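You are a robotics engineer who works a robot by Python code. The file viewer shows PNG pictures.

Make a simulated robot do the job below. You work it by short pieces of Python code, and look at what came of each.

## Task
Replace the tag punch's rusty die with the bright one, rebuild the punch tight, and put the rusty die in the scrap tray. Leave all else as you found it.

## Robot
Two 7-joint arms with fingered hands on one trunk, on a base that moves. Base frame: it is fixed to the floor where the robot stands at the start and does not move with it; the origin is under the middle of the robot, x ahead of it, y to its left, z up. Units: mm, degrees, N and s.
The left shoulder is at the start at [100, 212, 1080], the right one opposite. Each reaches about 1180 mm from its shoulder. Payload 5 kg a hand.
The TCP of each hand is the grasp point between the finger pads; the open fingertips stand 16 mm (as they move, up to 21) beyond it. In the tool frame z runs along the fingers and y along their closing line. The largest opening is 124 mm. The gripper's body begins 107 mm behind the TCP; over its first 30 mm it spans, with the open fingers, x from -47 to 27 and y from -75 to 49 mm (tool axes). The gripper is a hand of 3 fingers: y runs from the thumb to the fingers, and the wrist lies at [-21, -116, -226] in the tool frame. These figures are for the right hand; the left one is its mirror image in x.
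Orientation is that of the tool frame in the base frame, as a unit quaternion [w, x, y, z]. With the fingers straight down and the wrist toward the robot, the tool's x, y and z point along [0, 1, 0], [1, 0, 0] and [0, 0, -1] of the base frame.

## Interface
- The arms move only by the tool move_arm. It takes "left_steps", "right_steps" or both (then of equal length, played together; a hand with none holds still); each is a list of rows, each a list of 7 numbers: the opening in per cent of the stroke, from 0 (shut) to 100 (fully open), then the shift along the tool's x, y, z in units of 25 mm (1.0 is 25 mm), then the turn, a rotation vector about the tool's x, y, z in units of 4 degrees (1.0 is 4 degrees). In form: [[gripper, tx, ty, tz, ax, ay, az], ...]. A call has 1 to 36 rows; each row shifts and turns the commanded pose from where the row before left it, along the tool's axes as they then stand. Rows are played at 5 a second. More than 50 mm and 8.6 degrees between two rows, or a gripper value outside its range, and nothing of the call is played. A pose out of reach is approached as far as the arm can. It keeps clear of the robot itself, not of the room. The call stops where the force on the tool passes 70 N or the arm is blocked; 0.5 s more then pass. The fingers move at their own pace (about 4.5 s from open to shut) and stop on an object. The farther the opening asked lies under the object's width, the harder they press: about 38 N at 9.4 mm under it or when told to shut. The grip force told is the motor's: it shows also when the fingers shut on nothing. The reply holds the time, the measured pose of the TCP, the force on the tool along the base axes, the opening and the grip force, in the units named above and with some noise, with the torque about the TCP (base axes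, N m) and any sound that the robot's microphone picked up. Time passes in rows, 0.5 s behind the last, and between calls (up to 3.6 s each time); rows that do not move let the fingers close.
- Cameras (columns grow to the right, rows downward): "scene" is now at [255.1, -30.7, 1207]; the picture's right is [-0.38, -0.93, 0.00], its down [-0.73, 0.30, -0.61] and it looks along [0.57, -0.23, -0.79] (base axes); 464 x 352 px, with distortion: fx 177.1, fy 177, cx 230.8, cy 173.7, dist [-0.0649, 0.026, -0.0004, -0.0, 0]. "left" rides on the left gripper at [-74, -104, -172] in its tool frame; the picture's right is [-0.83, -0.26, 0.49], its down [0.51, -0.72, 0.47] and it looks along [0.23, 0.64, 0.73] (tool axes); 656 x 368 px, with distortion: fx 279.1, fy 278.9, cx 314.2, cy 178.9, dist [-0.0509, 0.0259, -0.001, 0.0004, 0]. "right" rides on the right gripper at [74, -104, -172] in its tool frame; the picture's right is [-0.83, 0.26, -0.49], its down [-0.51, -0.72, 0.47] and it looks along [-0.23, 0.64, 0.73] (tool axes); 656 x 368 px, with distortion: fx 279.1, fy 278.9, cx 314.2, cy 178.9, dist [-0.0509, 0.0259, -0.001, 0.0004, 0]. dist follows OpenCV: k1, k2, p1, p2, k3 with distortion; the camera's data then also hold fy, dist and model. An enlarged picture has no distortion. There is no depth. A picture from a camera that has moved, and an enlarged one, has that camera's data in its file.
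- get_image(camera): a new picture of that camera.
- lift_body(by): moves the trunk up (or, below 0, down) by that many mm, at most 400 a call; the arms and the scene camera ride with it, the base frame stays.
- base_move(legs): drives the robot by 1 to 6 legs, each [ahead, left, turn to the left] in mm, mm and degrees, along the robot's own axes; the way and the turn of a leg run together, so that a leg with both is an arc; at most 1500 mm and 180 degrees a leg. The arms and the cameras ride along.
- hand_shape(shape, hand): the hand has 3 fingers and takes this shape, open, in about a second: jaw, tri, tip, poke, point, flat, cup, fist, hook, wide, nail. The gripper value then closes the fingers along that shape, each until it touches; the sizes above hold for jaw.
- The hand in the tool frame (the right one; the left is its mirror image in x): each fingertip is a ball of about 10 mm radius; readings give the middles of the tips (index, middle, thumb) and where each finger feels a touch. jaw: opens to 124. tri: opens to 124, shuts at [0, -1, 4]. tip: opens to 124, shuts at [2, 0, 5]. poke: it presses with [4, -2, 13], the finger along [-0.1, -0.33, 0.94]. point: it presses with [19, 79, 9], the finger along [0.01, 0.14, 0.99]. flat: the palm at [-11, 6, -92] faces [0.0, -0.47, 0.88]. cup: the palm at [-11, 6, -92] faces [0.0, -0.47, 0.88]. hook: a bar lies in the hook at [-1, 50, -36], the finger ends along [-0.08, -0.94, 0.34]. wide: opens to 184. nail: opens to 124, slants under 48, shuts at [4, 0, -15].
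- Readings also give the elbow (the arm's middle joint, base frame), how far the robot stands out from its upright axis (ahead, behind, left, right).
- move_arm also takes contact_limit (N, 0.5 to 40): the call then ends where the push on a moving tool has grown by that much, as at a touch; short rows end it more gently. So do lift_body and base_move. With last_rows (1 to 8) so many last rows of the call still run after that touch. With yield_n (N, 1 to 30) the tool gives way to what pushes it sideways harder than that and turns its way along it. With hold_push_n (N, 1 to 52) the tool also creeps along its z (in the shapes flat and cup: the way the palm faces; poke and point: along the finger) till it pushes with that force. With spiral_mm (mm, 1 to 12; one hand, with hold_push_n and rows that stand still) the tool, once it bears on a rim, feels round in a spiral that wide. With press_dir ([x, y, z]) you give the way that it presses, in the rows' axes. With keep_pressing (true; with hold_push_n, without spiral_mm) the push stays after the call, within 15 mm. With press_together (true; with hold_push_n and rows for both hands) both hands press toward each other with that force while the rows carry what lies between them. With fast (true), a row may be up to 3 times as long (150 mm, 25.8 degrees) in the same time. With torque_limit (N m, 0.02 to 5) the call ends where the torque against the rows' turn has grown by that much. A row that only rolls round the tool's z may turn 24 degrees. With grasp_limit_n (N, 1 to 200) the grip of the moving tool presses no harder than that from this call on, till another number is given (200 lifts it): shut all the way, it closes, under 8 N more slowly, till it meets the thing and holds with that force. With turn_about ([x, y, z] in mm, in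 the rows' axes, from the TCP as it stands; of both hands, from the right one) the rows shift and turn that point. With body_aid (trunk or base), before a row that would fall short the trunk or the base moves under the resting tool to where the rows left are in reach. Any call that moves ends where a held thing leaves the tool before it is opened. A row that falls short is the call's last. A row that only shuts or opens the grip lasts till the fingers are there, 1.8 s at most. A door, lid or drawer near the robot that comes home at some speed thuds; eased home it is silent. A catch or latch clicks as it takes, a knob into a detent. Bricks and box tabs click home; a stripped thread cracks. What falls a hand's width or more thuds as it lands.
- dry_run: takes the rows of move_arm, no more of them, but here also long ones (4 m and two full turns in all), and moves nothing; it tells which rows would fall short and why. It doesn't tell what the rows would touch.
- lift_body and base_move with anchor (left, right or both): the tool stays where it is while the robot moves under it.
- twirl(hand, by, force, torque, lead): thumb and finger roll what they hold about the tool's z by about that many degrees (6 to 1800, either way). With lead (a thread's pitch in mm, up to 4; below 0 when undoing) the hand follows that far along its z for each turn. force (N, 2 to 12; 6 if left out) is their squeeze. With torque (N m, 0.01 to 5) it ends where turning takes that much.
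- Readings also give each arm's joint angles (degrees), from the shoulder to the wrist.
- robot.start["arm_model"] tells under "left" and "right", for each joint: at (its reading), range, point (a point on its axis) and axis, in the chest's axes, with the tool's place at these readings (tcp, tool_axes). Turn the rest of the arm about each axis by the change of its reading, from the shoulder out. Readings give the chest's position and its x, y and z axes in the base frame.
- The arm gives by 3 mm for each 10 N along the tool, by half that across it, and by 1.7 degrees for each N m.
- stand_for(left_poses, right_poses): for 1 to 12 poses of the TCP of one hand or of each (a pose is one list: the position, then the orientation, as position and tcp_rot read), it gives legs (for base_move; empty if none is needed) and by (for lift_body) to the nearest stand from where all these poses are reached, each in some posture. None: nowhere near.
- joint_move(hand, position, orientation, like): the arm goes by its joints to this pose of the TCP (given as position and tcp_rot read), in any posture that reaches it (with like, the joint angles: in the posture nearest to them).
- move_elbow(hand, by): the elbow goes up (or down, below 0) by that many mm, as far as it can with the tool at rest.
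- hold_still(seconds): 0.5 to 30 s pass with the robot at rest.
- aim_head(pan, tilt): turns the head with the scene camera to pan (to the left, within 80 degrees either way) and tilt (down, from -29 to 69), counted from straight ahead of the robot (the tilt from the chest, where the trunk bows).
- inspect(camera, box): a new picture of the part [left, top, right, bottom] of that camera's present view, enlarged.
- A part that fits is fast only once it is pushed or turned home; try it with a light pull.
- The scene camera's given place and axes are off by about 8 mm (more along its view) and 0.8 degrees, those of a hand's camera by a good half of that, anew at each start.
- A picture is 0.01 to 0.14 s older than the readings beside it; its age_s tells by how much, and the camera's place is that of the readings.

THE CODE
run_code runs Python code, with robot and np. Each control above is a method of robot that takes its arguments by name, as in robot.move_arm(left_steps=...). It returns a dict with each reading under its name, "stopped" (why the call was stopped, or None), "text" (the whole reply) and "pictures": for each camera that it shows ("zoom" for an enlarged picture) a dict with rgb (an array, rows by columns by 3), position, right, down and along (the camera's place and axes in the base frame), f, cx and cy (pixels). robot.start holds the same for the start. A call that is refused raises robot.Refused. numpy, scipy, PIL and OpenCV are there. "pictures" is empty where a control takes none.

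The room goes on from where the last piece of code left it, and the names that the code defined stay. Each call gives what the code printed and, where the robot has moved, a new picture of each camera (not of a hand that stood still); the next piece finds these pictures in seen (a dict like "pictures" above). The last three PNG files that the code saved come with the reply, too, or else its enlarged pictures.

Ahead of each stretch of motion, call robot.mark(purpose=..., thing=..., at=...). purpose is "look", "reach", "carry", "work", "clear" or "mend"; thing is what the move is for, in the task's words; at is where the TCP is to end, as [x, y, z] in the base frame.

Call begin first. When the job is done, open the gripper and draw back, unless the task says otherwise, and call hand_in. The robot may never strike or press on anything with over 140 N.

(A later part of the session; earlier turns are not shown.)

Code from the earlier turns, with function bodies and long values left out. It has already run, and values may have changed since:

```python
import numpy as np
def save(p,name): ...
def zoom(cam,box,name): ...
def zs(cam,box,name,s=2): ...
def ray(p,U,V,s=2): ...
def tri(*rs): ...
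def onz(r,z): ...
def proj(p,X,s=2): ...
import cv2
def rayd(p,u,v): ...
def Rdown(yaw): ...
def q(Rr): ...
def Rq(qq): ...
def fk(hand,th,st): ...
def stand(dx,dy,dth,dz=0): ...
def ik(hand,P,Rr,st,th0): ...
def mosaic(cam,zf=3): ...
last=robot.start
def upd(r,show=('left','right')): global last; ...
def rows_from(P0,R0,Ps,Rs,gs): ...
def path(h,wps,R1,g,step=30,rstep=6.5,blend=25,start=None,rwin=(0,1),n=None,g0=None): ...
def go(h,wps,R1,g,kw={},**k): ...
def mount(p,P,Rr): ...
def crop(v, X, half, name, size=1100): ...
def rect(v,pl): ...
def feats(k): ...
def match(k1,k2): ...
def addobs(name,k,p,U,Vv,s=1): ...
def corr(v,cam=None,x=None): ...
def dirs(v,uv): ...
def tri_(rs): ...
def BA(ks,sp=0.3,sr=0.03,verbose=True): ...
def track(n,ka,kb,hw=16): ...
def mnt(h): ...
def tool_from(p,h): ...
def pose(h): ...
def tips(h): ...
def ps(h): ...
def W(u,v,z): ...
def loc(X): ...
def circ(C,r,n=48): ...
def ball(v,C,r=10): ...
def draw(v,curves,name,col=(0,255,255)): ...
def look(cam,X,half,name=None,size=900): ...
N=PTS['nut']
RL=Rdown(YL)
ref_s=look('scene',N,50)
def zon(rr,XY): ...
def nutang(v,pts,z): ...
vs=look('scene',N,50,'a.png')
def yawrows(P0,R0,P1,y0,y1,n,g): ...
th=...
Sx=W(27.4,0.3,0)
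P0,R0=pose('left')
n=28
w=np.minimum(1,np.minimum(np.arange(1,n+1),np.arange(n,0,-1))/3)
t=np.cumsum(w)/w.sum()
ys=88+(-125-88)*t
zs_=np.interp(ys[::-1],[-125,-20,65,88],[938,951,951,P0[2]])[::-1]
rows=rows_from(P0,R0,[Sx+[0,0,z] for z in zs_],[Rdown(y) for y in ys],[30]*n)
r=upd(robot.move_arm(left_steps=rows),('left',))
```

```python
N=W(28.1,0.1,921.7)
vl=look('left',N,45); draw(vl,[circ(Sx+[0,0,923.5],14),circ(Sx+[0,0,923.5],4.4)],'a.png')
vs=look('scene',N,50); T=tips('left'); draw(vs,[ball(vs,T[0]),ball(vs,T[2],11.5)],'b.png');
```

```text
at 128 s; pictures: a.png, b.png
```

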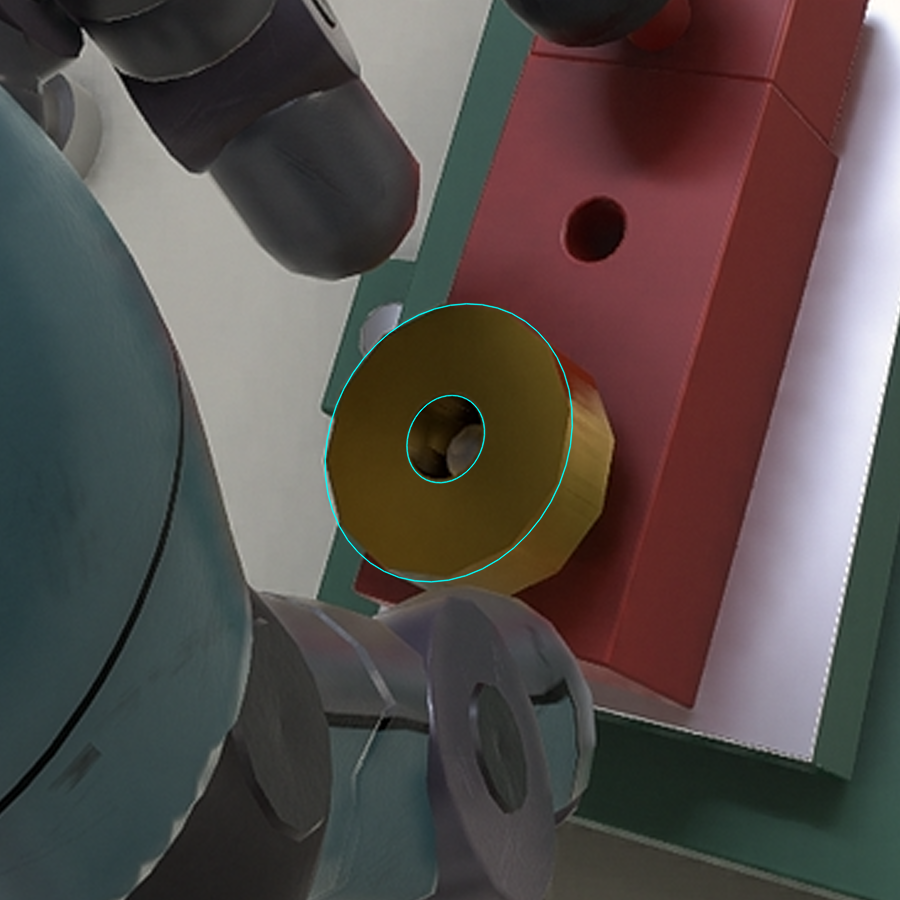

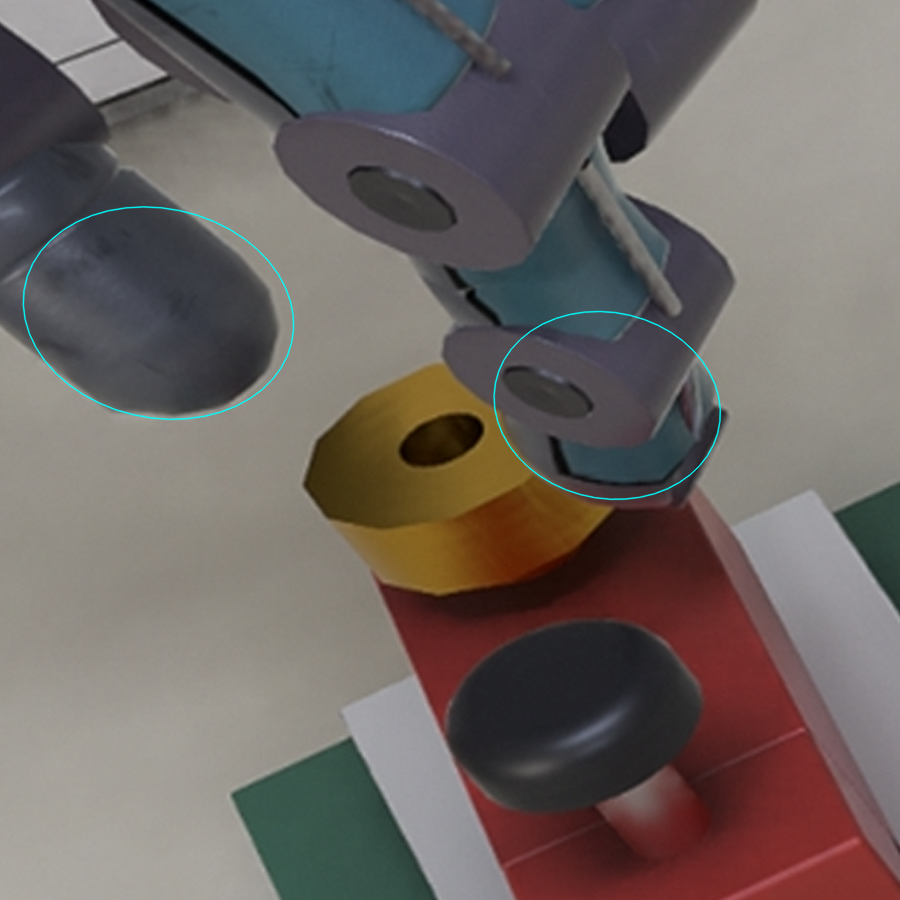

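```python
r=go('left',[Sx+[0,0,930],Sx+[0,0,922.3]],Rdown(-127),28,step=8)
ps('left')
robot.mark(purpose='work',thing='nut of the tag punch',at=(Sx+[0,0,926]).tolist())
r=upd(robot.move_arm(left_steps=[[0,0,0,0,0,0,0]],grasp_limit_n=10),('left',)); ps('left')
vs=look('scene',N,50,'a.png'); vl=look('left',N,45,'b.png')
```

```text
stopped: None t 129.7
  left [797.1, -14.7, 924.9] yaw -126.8 z [ 0.001  0.002 -1.   ] F [-0.1, 0.0, 4.9] T [-0.11, 0.1, -0.01] op 35.2 gf 0.0 tips [[-2.7, 26.8, 5.2], [12.0, -4.6, -55.6], [0.3, -28.2, 4.5]]
  * left_touch [[-5.9, 29.1, 16.4], None, None]
  * left joints allow a turn about the tool's z of [120.0, -220.0]
left TCP [796.7 -15.  925.1] yaw -126.83 z [ 0.0016  0.0023 -1.    ] pinch mid [796.1 -13.7 920.3] uvz [ 27.5   0.  925.1] tips uvz [[3.9, -13.0, 919.8], [38.0, -7.3, 980.7], [50.9, 15.8, 920.7]]
stopped: None t 131.2
  left [796.8, -16.6, 925.3] yaw -126.7 z [ 0. -0. -1.] F [-2.0, -2.2, 4.8] T [-0.12, 0.13, -0.02] op 19.6 gf 9.7 tips [[-1.9, 18.5, 6.0], [12.2, -4.9, -62.7], [0.2, -22.2, 3.1]]
  * left_mean force [-1.07, -1.25, 5.34]
  * left_touch [[-2.8, 15.5, 10.3], None, [-1.4, -13.5, 2.8]]
  * right_mean force [0.28, -0.11, -0.06]
  * left joints allow a turn about the tool's z of [120.0, -220.0]
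left TCP [796.  -15.6 925.9] yaw -126.83 z [-0.0002  0.0004 -1.    ] pinch mid [796.5 -13.6 921.3] uvz [ 26.7  -0.4 925.9] tips uvz [[10.4, -9.3, 919.9], [37.7, -7.7, 988.5], [45.1, 12.1, 922.8]]
at 131 s; pictures: scene, left, a.png, b.png
```

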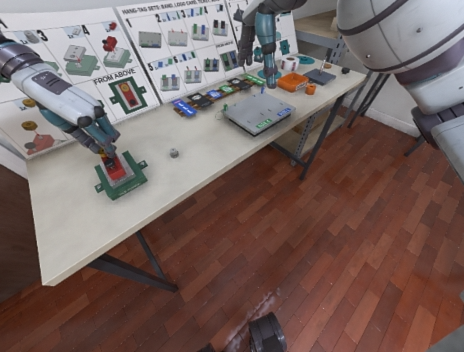

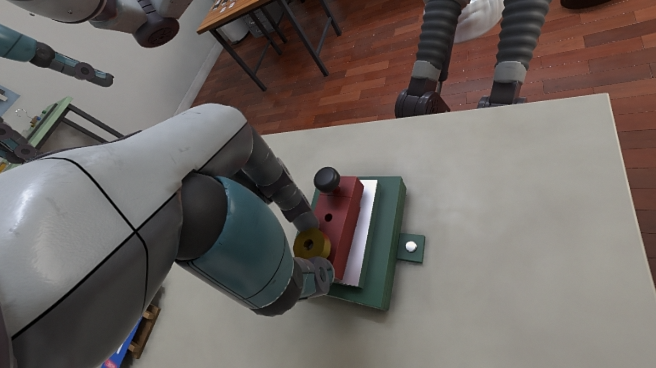

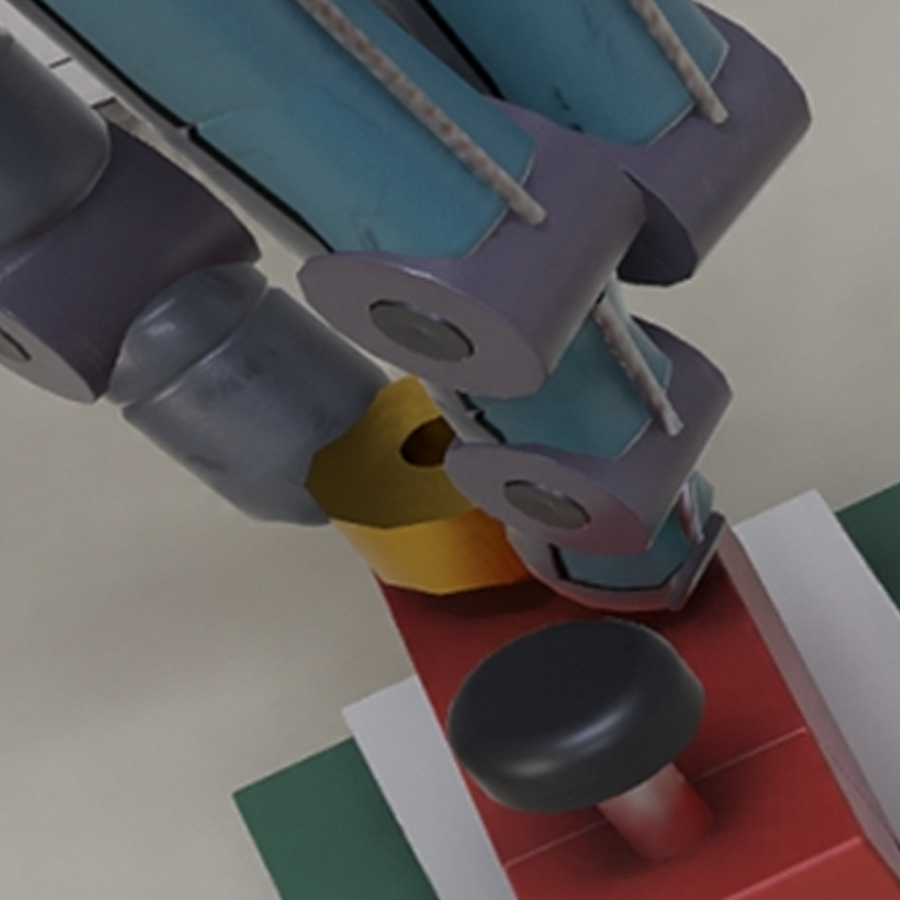

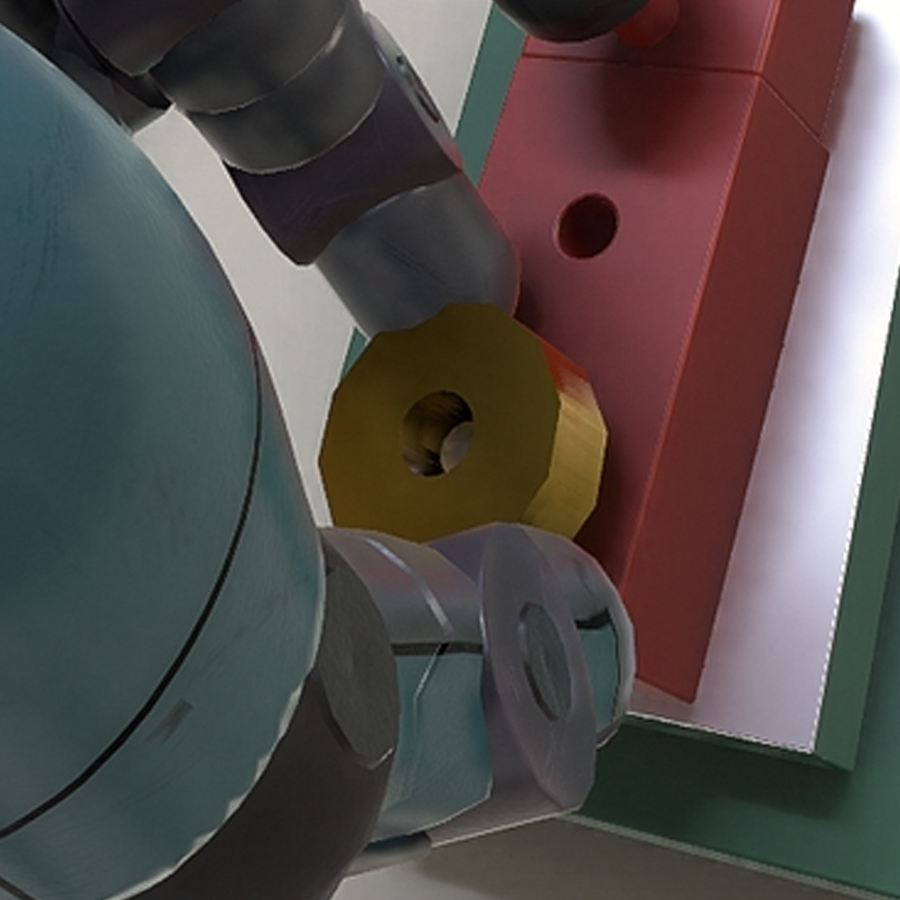

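```python
def turn(deg,g,up=0.,per=10,up0=0.):
    # deg>0: anticlockwise seen from above (undo)
    n=int(np.ceil(abs(deg)/per))+1
    w=np.minimum(1,np.minimum(np.arange(1,n+1),np.arange(n,0,-1))/2); w=w/w.sum()
    rows=[[g,0,0,-up*k/25,0,0,-deg*k/4] for k in w]; rows[0][3]-=up0/25
    return rows
r=upd(robot.move_arm(left_steps=turn(112,0,0.4,up0=2.5),grasp_limit_n=7,torque_limit=0.5),('left',)); ps('left'); print(r['left_joint angles'],r['left_elbow'])
vs=look('scene',N,50,'a.png'); vl=look('left',N,45,'b.png')
```

```text
stopped: None t 134.1
  left [798.6, -14.6, 926.0] yaw -15.0 z [ 0.003  0.002 -1.   ] F [2.1, -2.9, 0.9] T [-0.05, -0.02, 0.0] op 20.2 gf 7.5 tips [[-2.2, 18.5, 5.6], [11.6, -3.1, -71.0], [-0.9, -21.7, 3.8]]
  * left_touch [[-2.2, 12.9, 4.8], None, [-2.3, -14.0, 3.0]]
  * left joints allow a turn about the tool's z of [230.0, -110.0]
left TCP [798.  -13.6 923.5] yaw -14.91 z [ 0.0017  0.0007 -1.    ] pinch mid [796.1 -14.7 918.8] uvz [ 29.2   0.9 923.5] tips uvz [[43.5, -11.2, 918.0], [32.9, 12.3, 994.5], [10.7, 12.1, 919.7]]
[146.7, 57.6, -102.5, 132.7, 67.5, -68.6, 66.1] [535.8, 447.4, 1172.9]
at 134 s; pictures: scene, left, a.png, b.png
```

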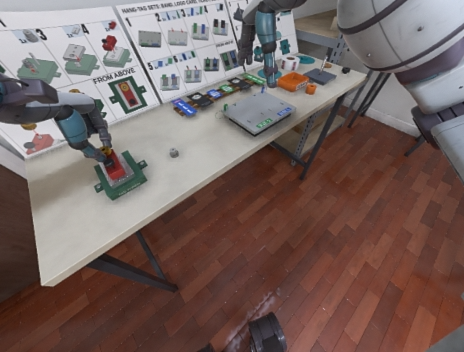

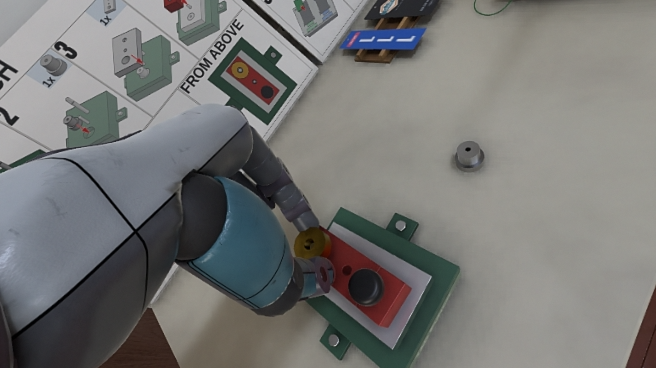

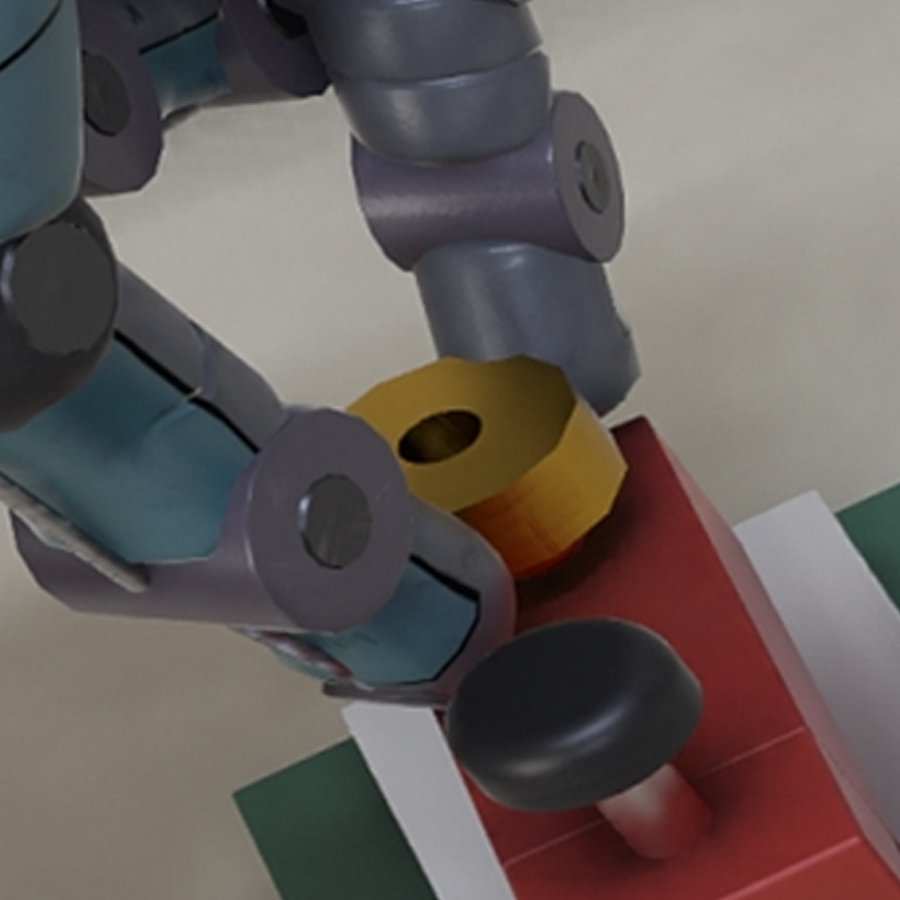

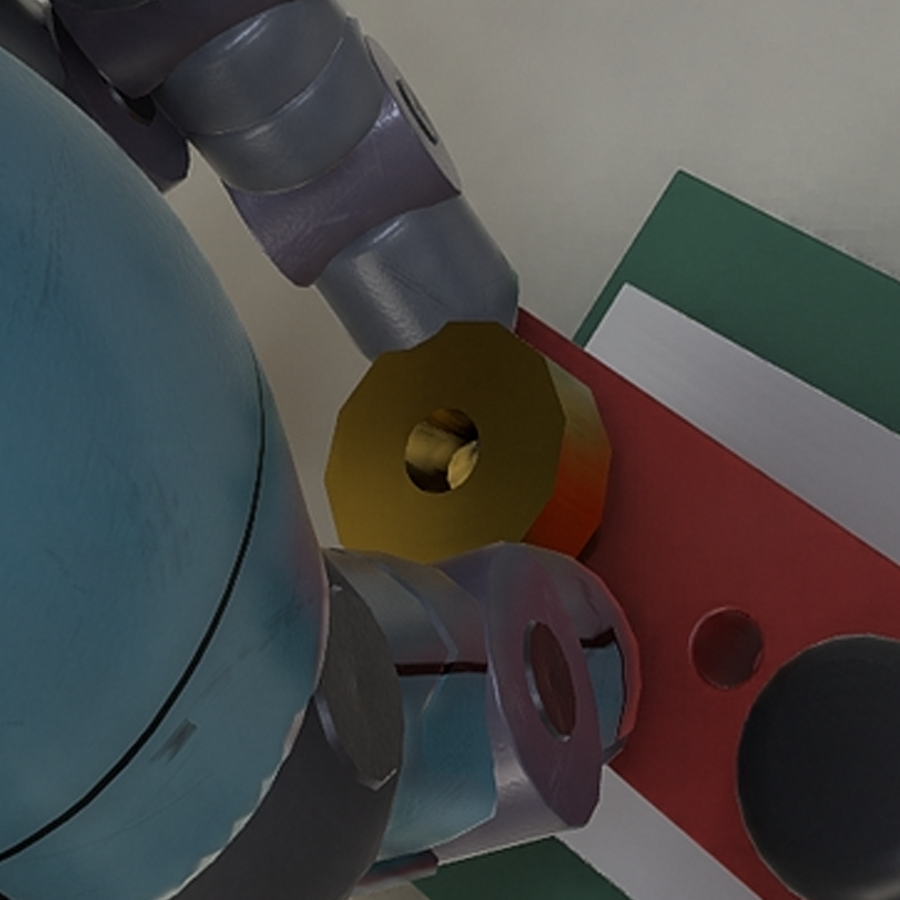

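```python
def nuth(name=None,guess=None):
    v=look('scene',N,50,name); g=cv2.cvtColor(v['rgb'],cv2.COLOR_RGB2GRAY); g0=cv2.cvtColor(ref_s['rgb'],cv2.COLOR_RGB2GRAY)
    s=cv2.matchTemplate(g[745:885,175:315],g0[765:865,195:295],cv2.TM_CCOEFF_NORMED); j,i=np.unravel_index(s.argmax(),s.shape); sh=np.array([i-20,j-20])
    hsv=cv2.cvtColor(v['rgb'],cv2.COLOR_RGB2HSV); val=cv2.GaussianBlur(hsv[...,2].astype(np.float32),(0,0),1.0)
    N0=onz(ray(ref_s,454,451,1),921.7); best=[]
    for h in np.arange(-2,16,0.05):
        pi=proj(ref_s,circ(N0+[0,0,h],3.5),1)+sh; po=proj(ref_s,circ(N0+[0,0,h],4.9),1)+sh
        f=lambda p: cv2.remap(val,p[:,:1].astype(np.float32),p[:,1:].astype(np.float32),cv2.INTER_LINEAR).ravel()
        best.append((np.clip(f(po)-f(pi),-20,90).mean(),h))
    b=np.array(best); m=b[:,0]>b[:,0].max()*0.9
    return round(float(b[m,1].mean()),2),round(float(b[:,0].max())),sh.tolist(),round(float(s.max()),2)
print(nuth())
def undo(lift=1.2,back=0.75):
    rows=[[29,0,0,0,0,0,0]]+turn(-115,29,-back,per=13)+[[0,0,0,0,0,0,0]]+turn(115,0,lift,per=11)
    return upd(robot.move_arm(left_steps=rows,grasp_limit_n=7),('left',))
r=undo(); ps('left'); print(nuth('a.png')); vl=look('left',N,45,'b.png'); print(r['left_joint angles'],r['left_elbow'])
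```

```text
(2.45, 80, [-2, 2], 0.99)
stopped: None t 141.6
  left [797.6, -13.5, 925.7] yaw -14.9 z [ 0.009  0.002 -1.   ] F [1.2, -1.3, -1.2] T [-0.01, 0.03, -0.04] op 21.4 gf 6.1 tips [[-2.0, 20.5, 5.0], [13.6, -3.2, -70.2], [-1.0, -22.1, 2.4]]
  * left_touch [[-3.2, 12.7, 4.8], None, [-0.5, -14.5, 3.2]]
  * left joints allow a turn about the tool's z of [230.0, -110.0]
left TCP [797.1 -13.9 925.6] yaw -14.89 z [ 0.0092  0.002  -1.    ] pinch mid [796.  -15.1 921.9] uvz [ 28.3   1.  925.6] tips uvz [[44.3, -12.0, 920.8], [32.5, 14.2, 995.8], [9.3, 12.3, 923.0]]
(2.75, 81, [-6, 3], 0.99)
[148.3, 57.4, -104.5, 132.9, 67.1, -67.8, 67.0] [530.2, 448.8, 1180.9]
at 142 s; pictures: scene, a.png, b.png
```

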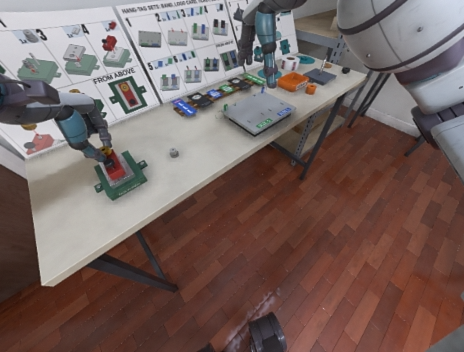

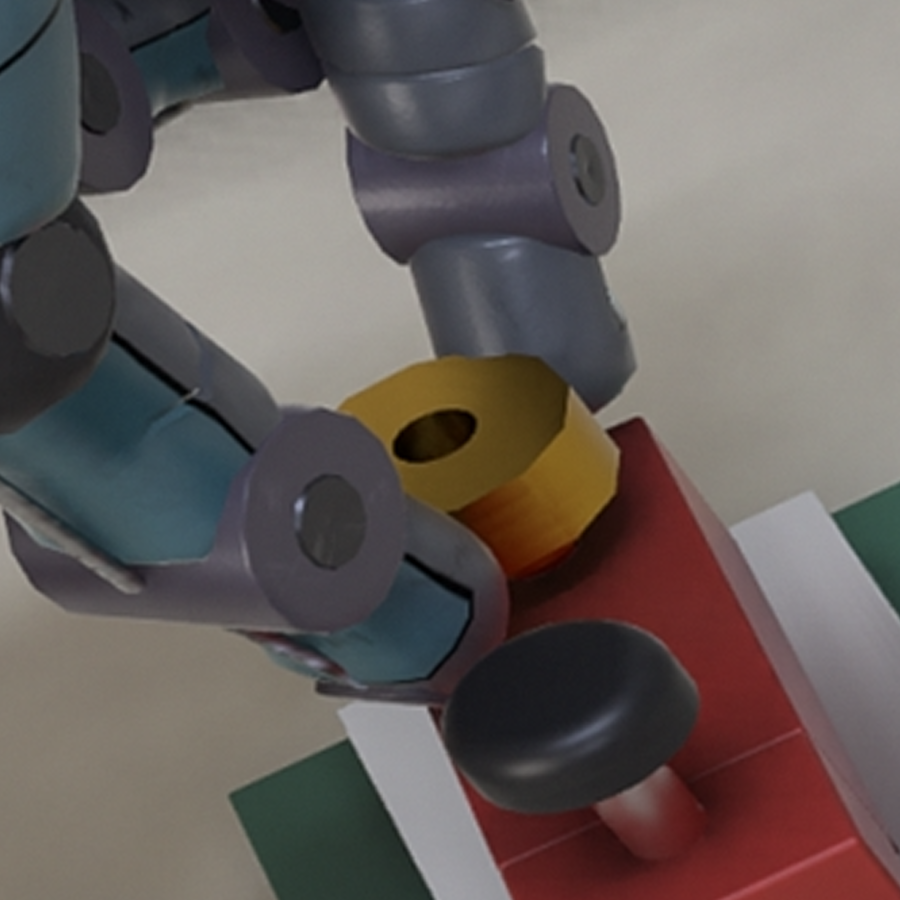

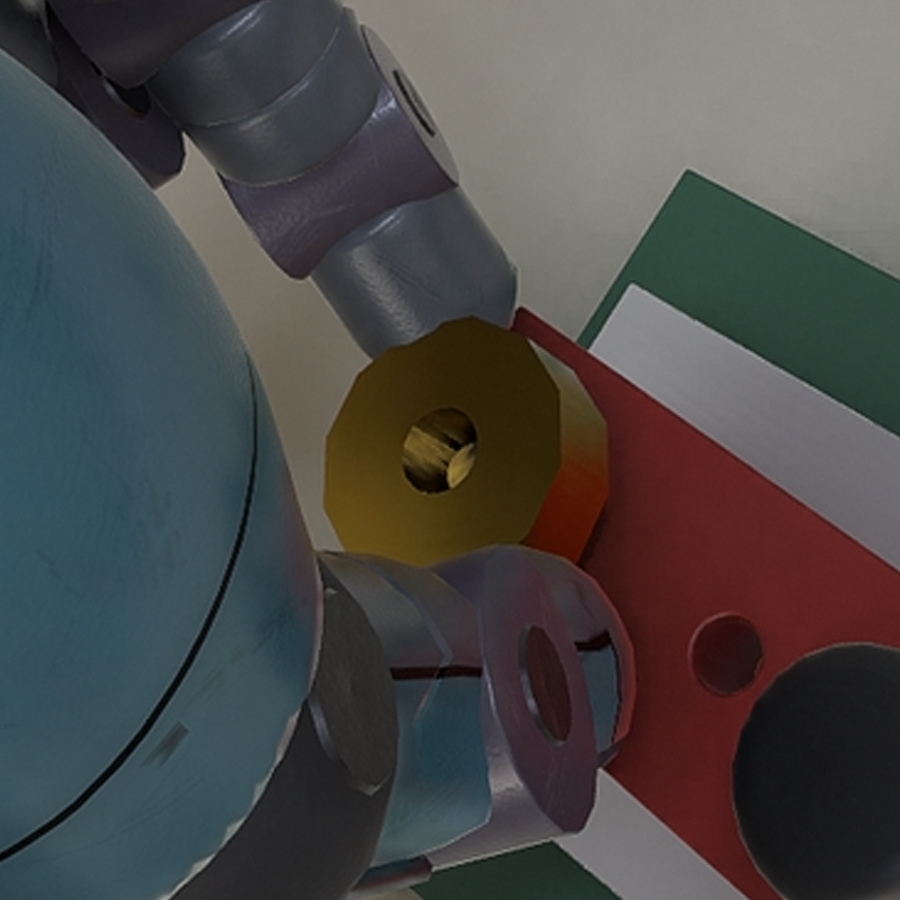

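```python
H=[2.45,2.75]
for i in range(5):
    r=undo(1.3,1.2); h=nuth('a.png'); print(h); H.append(h[0])
    if r['stopped'] or not 0.2<=H[-1]-H[-2]<=0.65: break
ps('left'); vl=look('left',N,45,'b.png'); print(r['left_joint angles'],r['left_elbow'])
```

```text
stopped: None t 153.1
  left [797.1, -12.7, 924.5] yaw -15.2 z [ 0.001  0.006 -1.   ] F [-1.6, 2.6, -0.1] T [0.0, 0.01, -0.02] op 26.3 gf 6.9 tips [[-2.3, 22.9, 5.0], [12.1, -2.9, -70.2], [0.8, -21.0, 2.6]]
  * left_touch [[-1.7, 16.1, 4.5], None, [-1.2, -11.9, 3.4]]
  * left joints allow a turn about the tool's z of [230.0, -110.0]
(3.08, 81, [-4, 2], 0.99)
stopped: None t 160.4
  left [798.4, -15.4, 925.9] yaw -15.3 z [ 0.004 -0.002 -1.   ] F [2.2, -2.0, -1.7] T [-0.03, -0.04, -0.04] op 19.6 gf 7.1 tips [[-3.0, 19.4, 5.7], [12.3, -1.4, -71.6], [-0.7, -21.5, 2.8]]
  * left_touch [[-2.2, 13.1, 5.5], None, [0.1, -13.6, 3.1]]
  * left joints allow a turn about the tool's z of [230.0, -110.0]
(3.5, 75, [-2, 1], 0.99)
stopped: None t 167.4
  left [798.7, -14.9, 926.7] yaw -14.7 z [ 0.002  0.001 -1.   ] F [-0.7, -0.2, -0.1] T [0.01, 0.0, -0.03] op 24.9 gf 7.0 tips [[-2.7, 21.0, 5.2], [12.3, -1.4, -71.6], [0.2, -22.3, 2.8]]
  * left_touch [[-0.6, 14.2, 4.8], None, [1.1, -13.4, 3.0]]
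  * left joints allow a turn about the tool's z of [230.0, -110.0]
(3.75, 85, [-1, 0], 0.99)
stopped: None t 174.7
  left [797.1, -15.4, 925.6] yaw -15.3 z [ 0.007  0.    -1.   ] F [0.5, -1.7, -0.5] T [-0.01, 0.0, -0.04] op 20.5 gf 6.8 tips [[-2.8, 18.6, 6.0], [11.5, -3.2, -70.9], [0.2, -22.3, 2.8]]
  * left_touch [[-2.0, 11.8, 5.2], None, [-1.0, -13.9, 2.7]]
  * left joints allow a turn about the tool's z of [230.0, -110.0]
(4.3, 84, [-5, 2], 0.99)
stopped: None t 182.1
  left [797.9, -13.9, 926.2] yaw -15.0 z [ 0.004  0.001 -1.   ] F [-0.1, 1.3, -0.3] T [0.02, -0.02, -0.04] op 25.5 gf 3.7 tips [[-2.6, 21.5, 4.4], [13.1, -3.2, -71.6], [0.7, -22.4, 3.2]]
  * left_touch [[-2.5, 13.1, 4.4], None, [1.1, -12.2, 3.5]]
  * left joints allow a turn about the tool's z of [230.0, -110.0]
(4.5, 85, [-7, 2], 0.99)
left TCP [795.9 -12.7 926. ] yaw -14.95 z [ 0.0075  0.0007 -1.    ] pinch mid [795.2 -13.5 922.2] uvz [ 27.5   2.5 926. ] tips uvz [[44.0, -11.6, 921.8], [31.5, 15.3, 997.6], [9.2, 15.4, 922.7]]
[150.1, 57.2, -106.4, 132.8, 67.6, -66.7, 67.1] [530.5, 446.7, 1186.8]
at 182 s; pictures: scene, left, a.png, b.png
```

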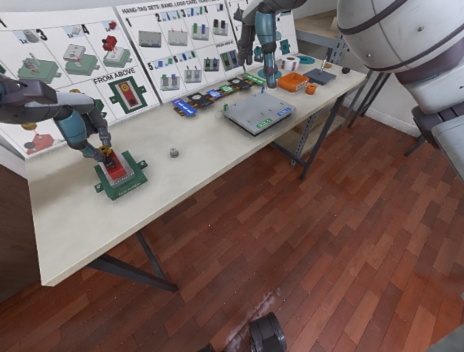

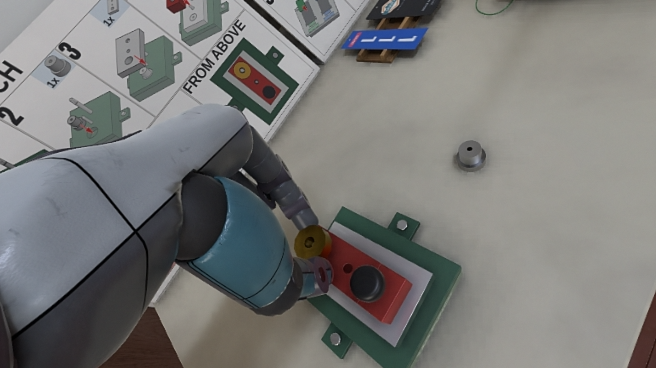

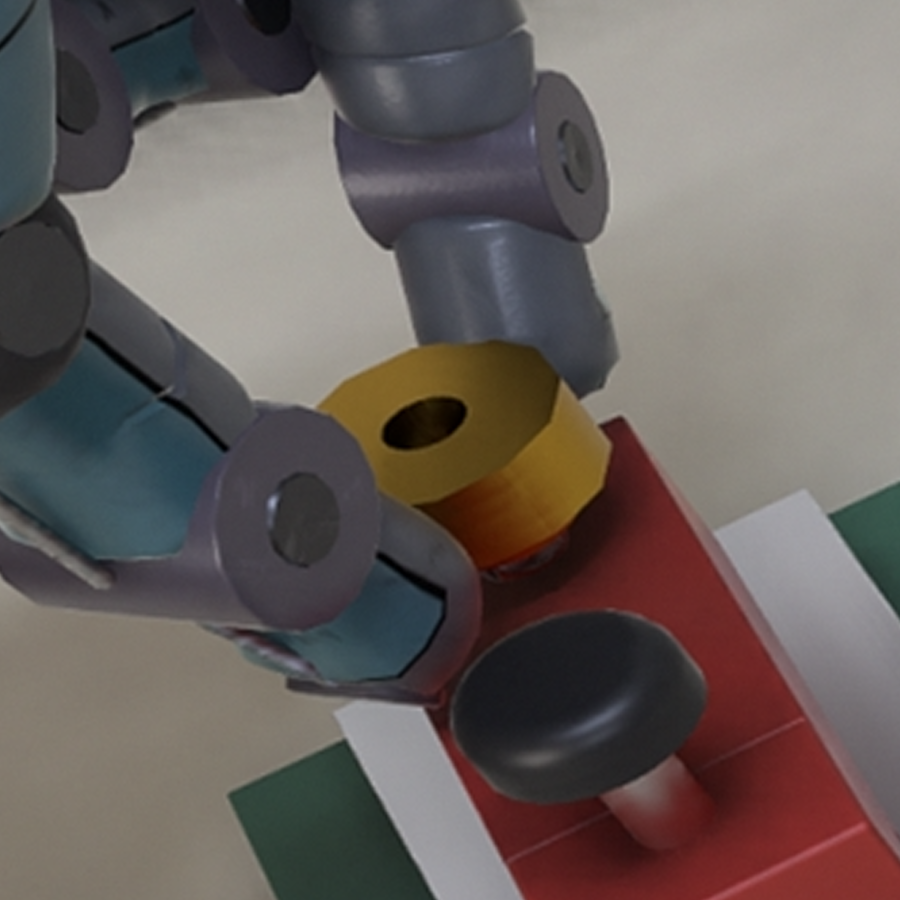

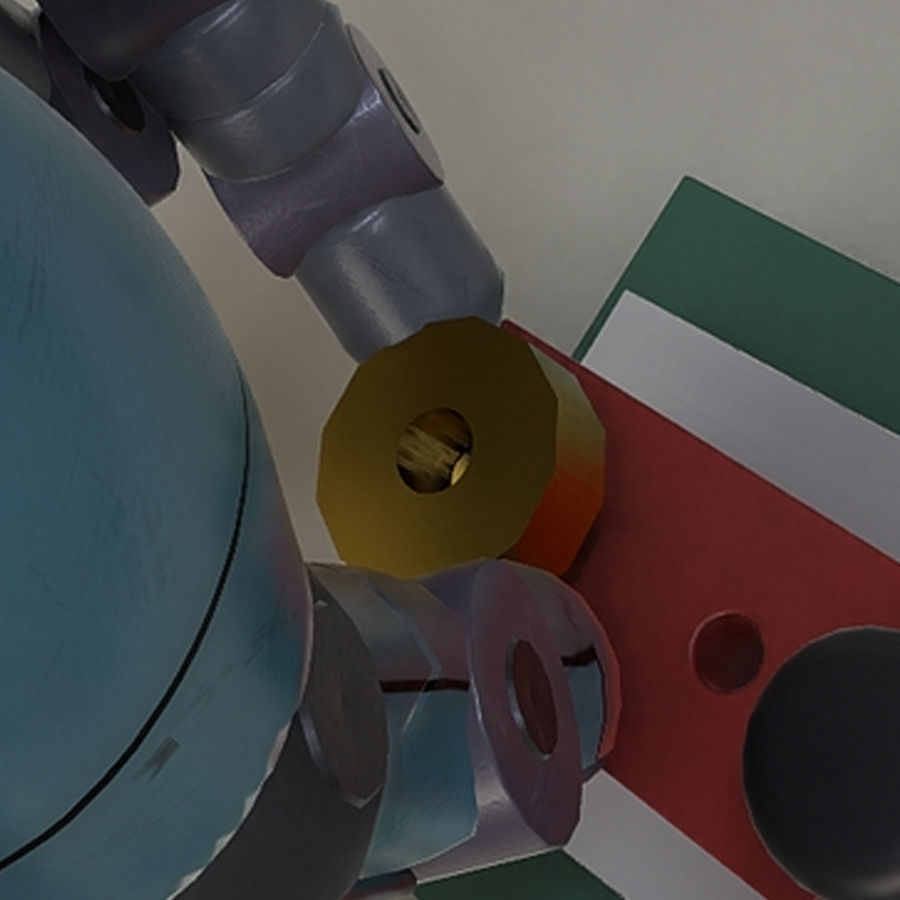

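```python
v=look('scene',W(28,0,912),22,'a.png')
```

```text
at 182 s; pictures: a.png
```

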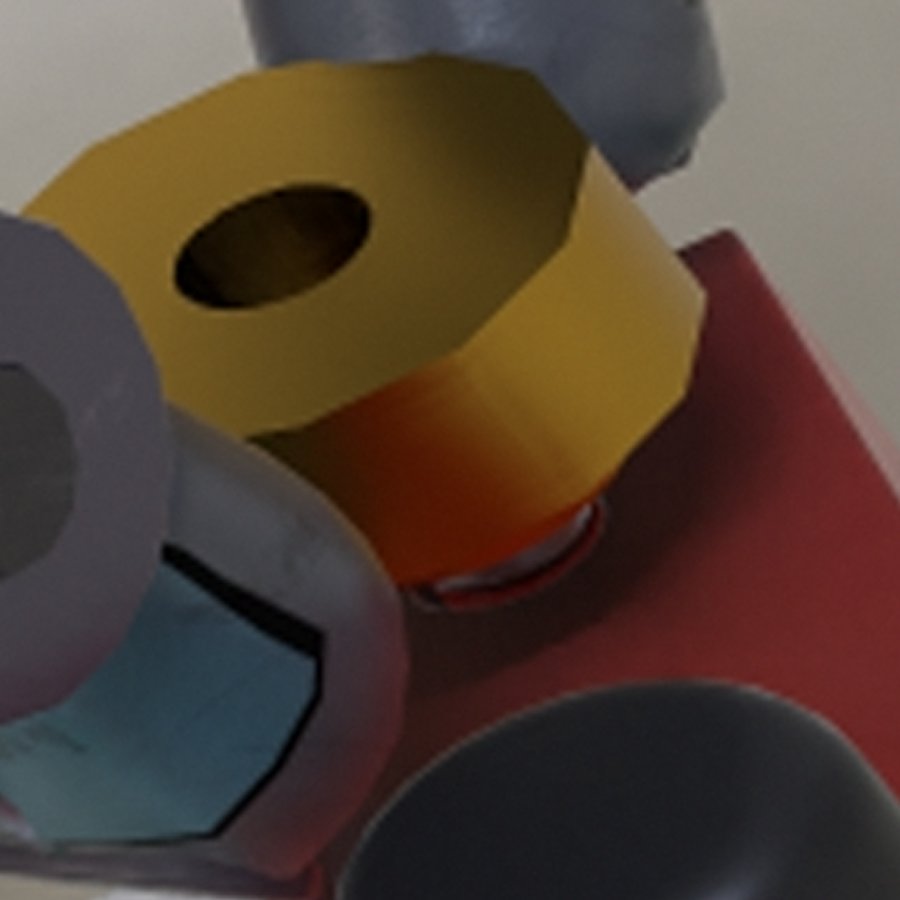

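```python
for i in range(6):
    r=undo(1.6,0.7 if i==0 else 1.2); h=nuth('a.png'); print(h); H.append(h[0])
    if r['stopped'] or not 0.15<=H[-1]-H[-2]<=0.7: break
ps('left'); vl=look('left',N,45,'b.png'); print(r['left_joint angles'],r['left_elbow'])
```

```text
stopped: None t 189.5
  left [797.0, -14.0, 927.8] yaw -15.4 z [ 0.003  0.002 -1.   ] F [-1.9, 0.5, -0.5] T [-0.03, -0.02, -0.03] op 25.6 gf 7.1 tips [[-2.0, 21.3, 4.7], [11.9, -2.2, -71.6], [0.3, -22.5, 2.9]]
  * left_touch [[0.3, 13.5, 4.5], None, [-0.9, -13.6, 2.8]]
  * left joints allow a turn about the tool's z of [230.0, -110.0]
(6.98, 88, [-1, 1], 0.99)
left TCP [798.  -13.9 925.9] yaw -15.23 z [ 0.0051  0.0023 -1.    ] pinch mid [797.2 -14.6 922.1] uvz [ 29.1   0.6 925.9] tips uvz [[45.7, -12.9, 921.3], [33.5, 11.7, 997.5], [10.6, 13.4, 922.9]]
[151.6, 56.9, -108.1, 132.6, 68.2, -65.7, 67.0] [528.6, 443.6, 1194.5]
at 190 s; pictures: scene, a.png, b.png
```

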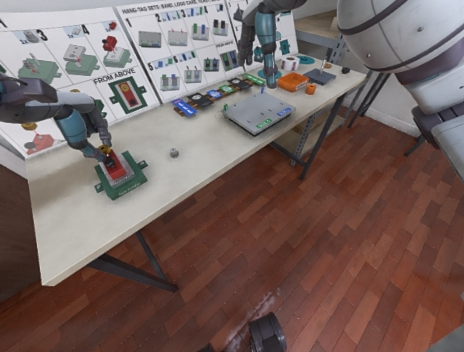

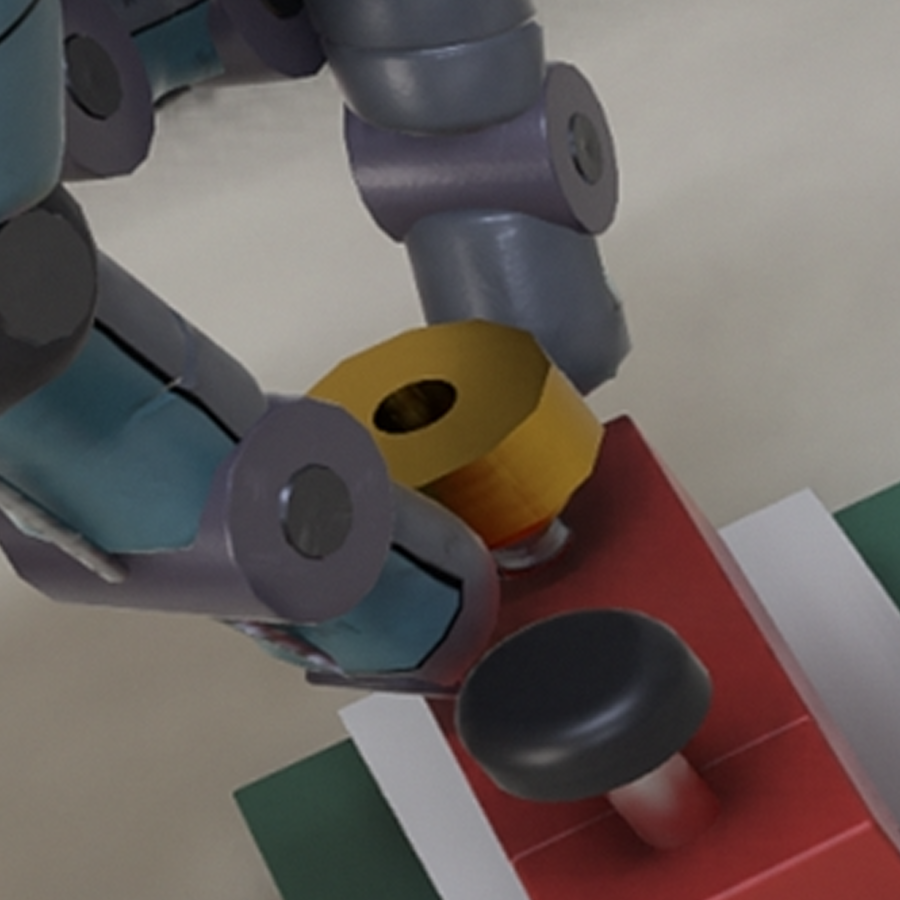

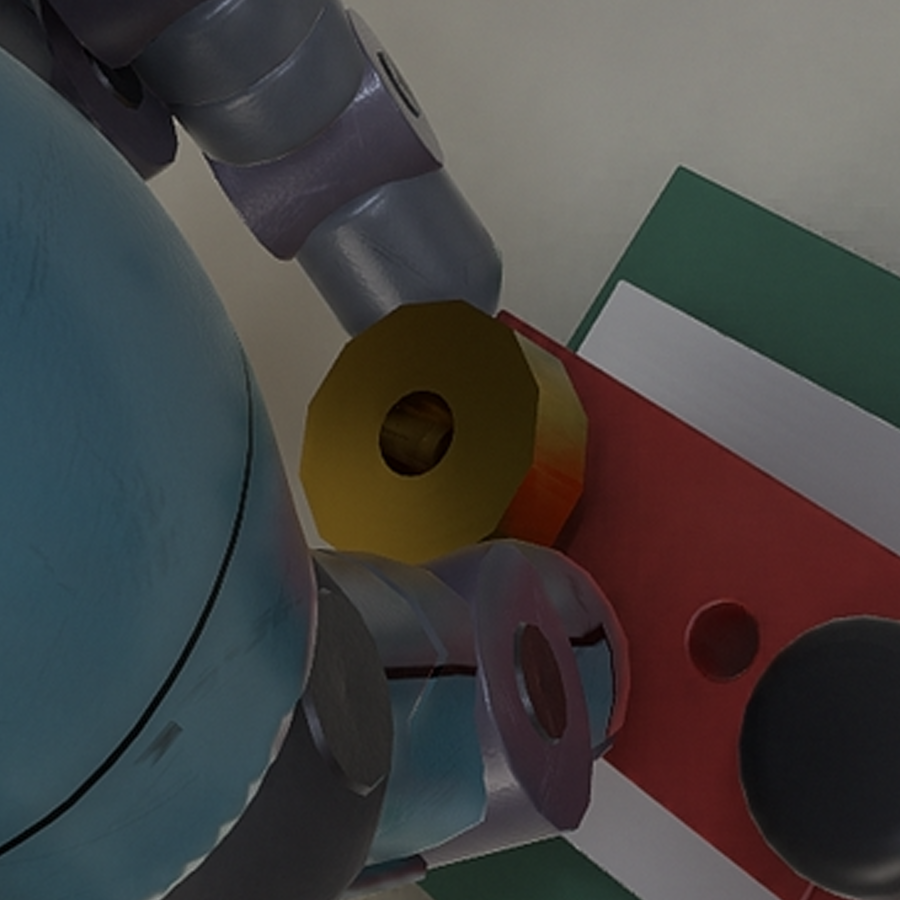

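```python
Pnut=W(72,100,866)
robot.mark(purpose='carry',thing='nut of the tag punch',at=Pnut.tolist())
r=upd(robot.move_arm(left_steps=[[0,0,0,-d/25,0,0,0] for d in(2,3,4,5,5,5)],contact_limit=5,grasp_limit_n=7),('left',)); ps('left')
vs=look('scene',N+[0,0,10],50,'a.png'); vl=look('left',N+[0,0,20],45,'b.png')
```

```text
stopped: None t 191.1
  left [798.0, -15.0, 950.7] yaw -15.5 z [ 0.004  0.005 -1.   ] F [-0.4, 0.0, -0.9] T [0.0, 0.01, -0.05] op 23.3 gf 3.2 tips [[-2.0, 21.3, 4.7], [12.4, -4.7, -66.4], [0.1, -21.2, 3.0]]
  * left_touch [[-0.2, 13.3, 5.1], None, [-1.7, -13.5, 4.3]]
  * left joints allow a turn about the tool's z of [230.0, -120.0]
left TCP [797.3 -14.7 950. ] yaw -15.45 z [ 0.0043  0.0042 -1.    ] pinch mid [797.1 -15.6 946.1] uvz [ 28.2   0.2 950. ] tips uvz [[44.8, -13.4, 945.4], [30.9, 12.9, 1016.4], [10.7, 12.1, 946.9]]
at 191 s; pictures: scene, left, a.png, b.png
```

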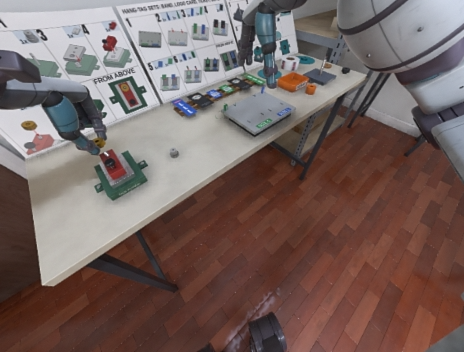

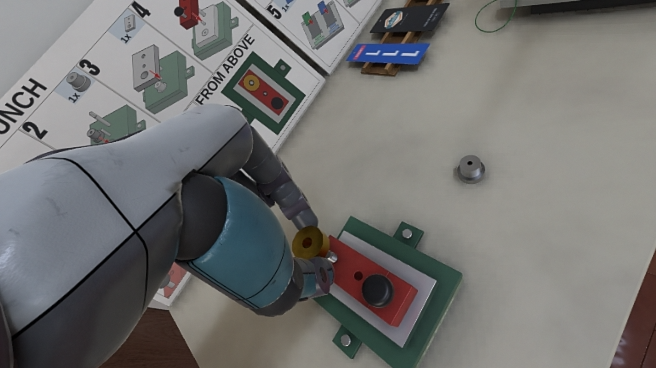

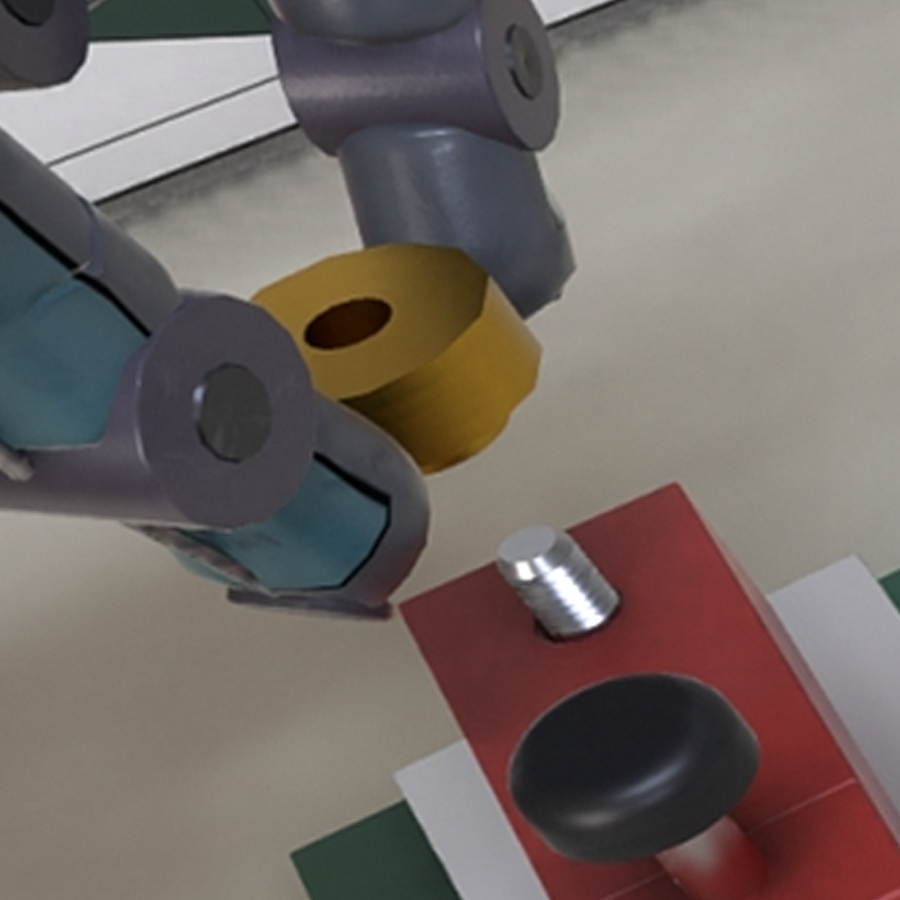

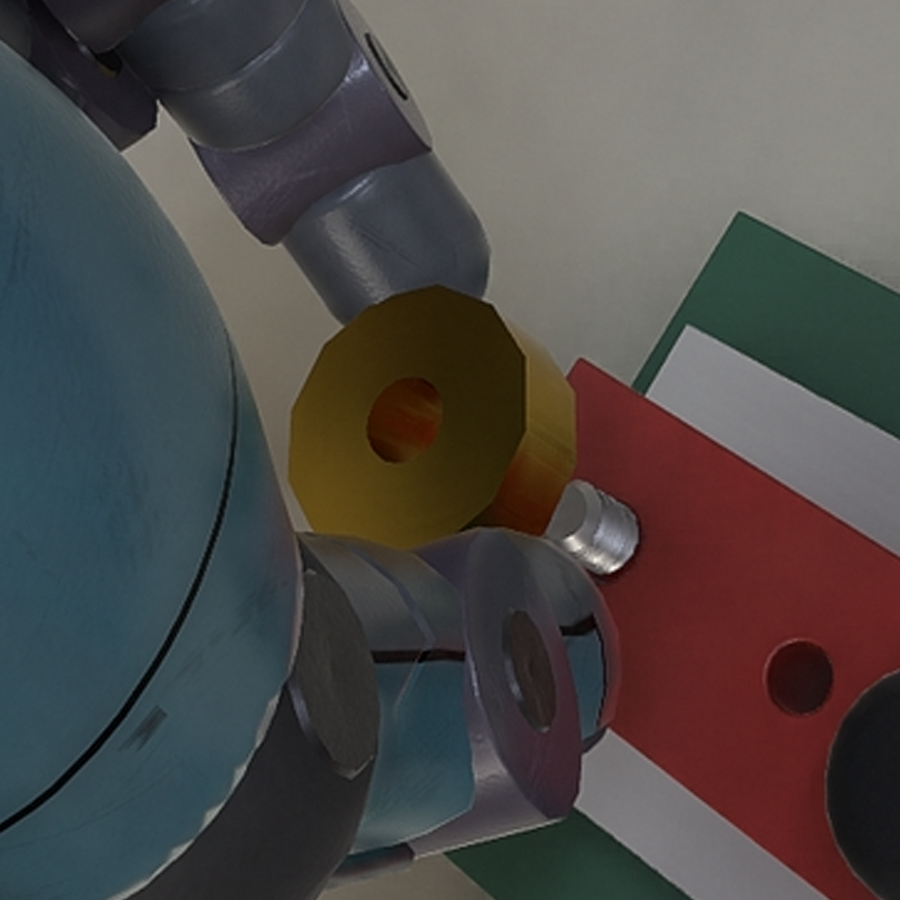

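```python
print('stud top',loc(zon(ray(vs,527,545,1),N)),'nut top',loc(tri(ray(vs,348,323,1),ray(vl,404,420,1))[0]))
r=go('left',[W(72,100,950),W(72,100,876)],RL,0,step=22,blend=35,kw=dict(grasp_limit_n=8)); ps('left')
r=upd(robot.move_arm(left_steps=[[0,0,0,2/25,0,0,0]]*7,contact_limit=2.5),('left',)); ps('left')
vs=look('scene',W(72,100,860),50,'a.png'); vl=look('left',W(72,100,860),45,'b.png')
```

```text
stud top [ 28.10014739   0.09830258 917.02992069] nut top [ 29.21950653  -0.02092665 949.3       ]
stopped: None t 193.8
  left [807.4, 94.7, 878.2] yaw -71.2 z [-0.006  0.001 -1.   ] F [-0.6, 0.1, 0.0] T [0.02, 0.03, 0.0] op 22.4 gf 3.7 tips [[-2.0, 21.3, 4.7], [12.4, -3.4, -69.6], [0.1, -21.2, 3.0]]
  * left_touch [[-1.3, 13.1, 4.9], None, [-2.5, -13.2, 3.9]]
  * left joints allow a turn about the tool's z of [160.0, -170.0]
left TCP [806.8  95.2 877.9] yaw -71.30 z [-0.0033  0.0005 -1.    ] pinch mid [805.9  94.9 874.1] uvz [ 72.2 101.3 877.9] tips uvz [[70.3, 80.0, 873.2], [84.8, 104.6, 947.5], [72.3, 122.5, 875.0]]
stopped: stopped in row 7 (left hand): the force on the tool changed by as much as was asked; the commanded pose now lies on the row's line, as far along as the tool got t 195.7
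  left [807.2, 95.9, 866.7] yaw -71.1 z [-0.004 -0.001 -1.   ] F [0.4, 0.4, 0.9] T [-0.02, 0.02, -0.01] op 22.4 gf 4.7 tips [[-2.0, 21.3, 4.7], [12.2, -4.1, -68.3], [-0.5, -22.2, 2.2]]
  * left_touch [[-1.9, 14.7, 7.9], None, [-2.7, -13.3, 3.7]]
  * left joints allow a turn about the tool's z of [160.0, -170.0]
  * stopped in row 7 (left hand) the force on the tool changed by as much as was asked; the commanded pose now lies on the row's line, as far along as the tool got
left TCP [806.3  94.5 865.8] yaw -71.10 z [-0.004  -0.0006 -1.    ] pinch mid [805.   94.5 862.4] uvz [ 71.6 100.7 865.8] tips uvz [[69.7, 79.4, 861.1], [84.0, 104.8, 934.1], [70.9, 122.9, 863.7]]
at 196 s; pictures: scene, left, a.png, b.png
```

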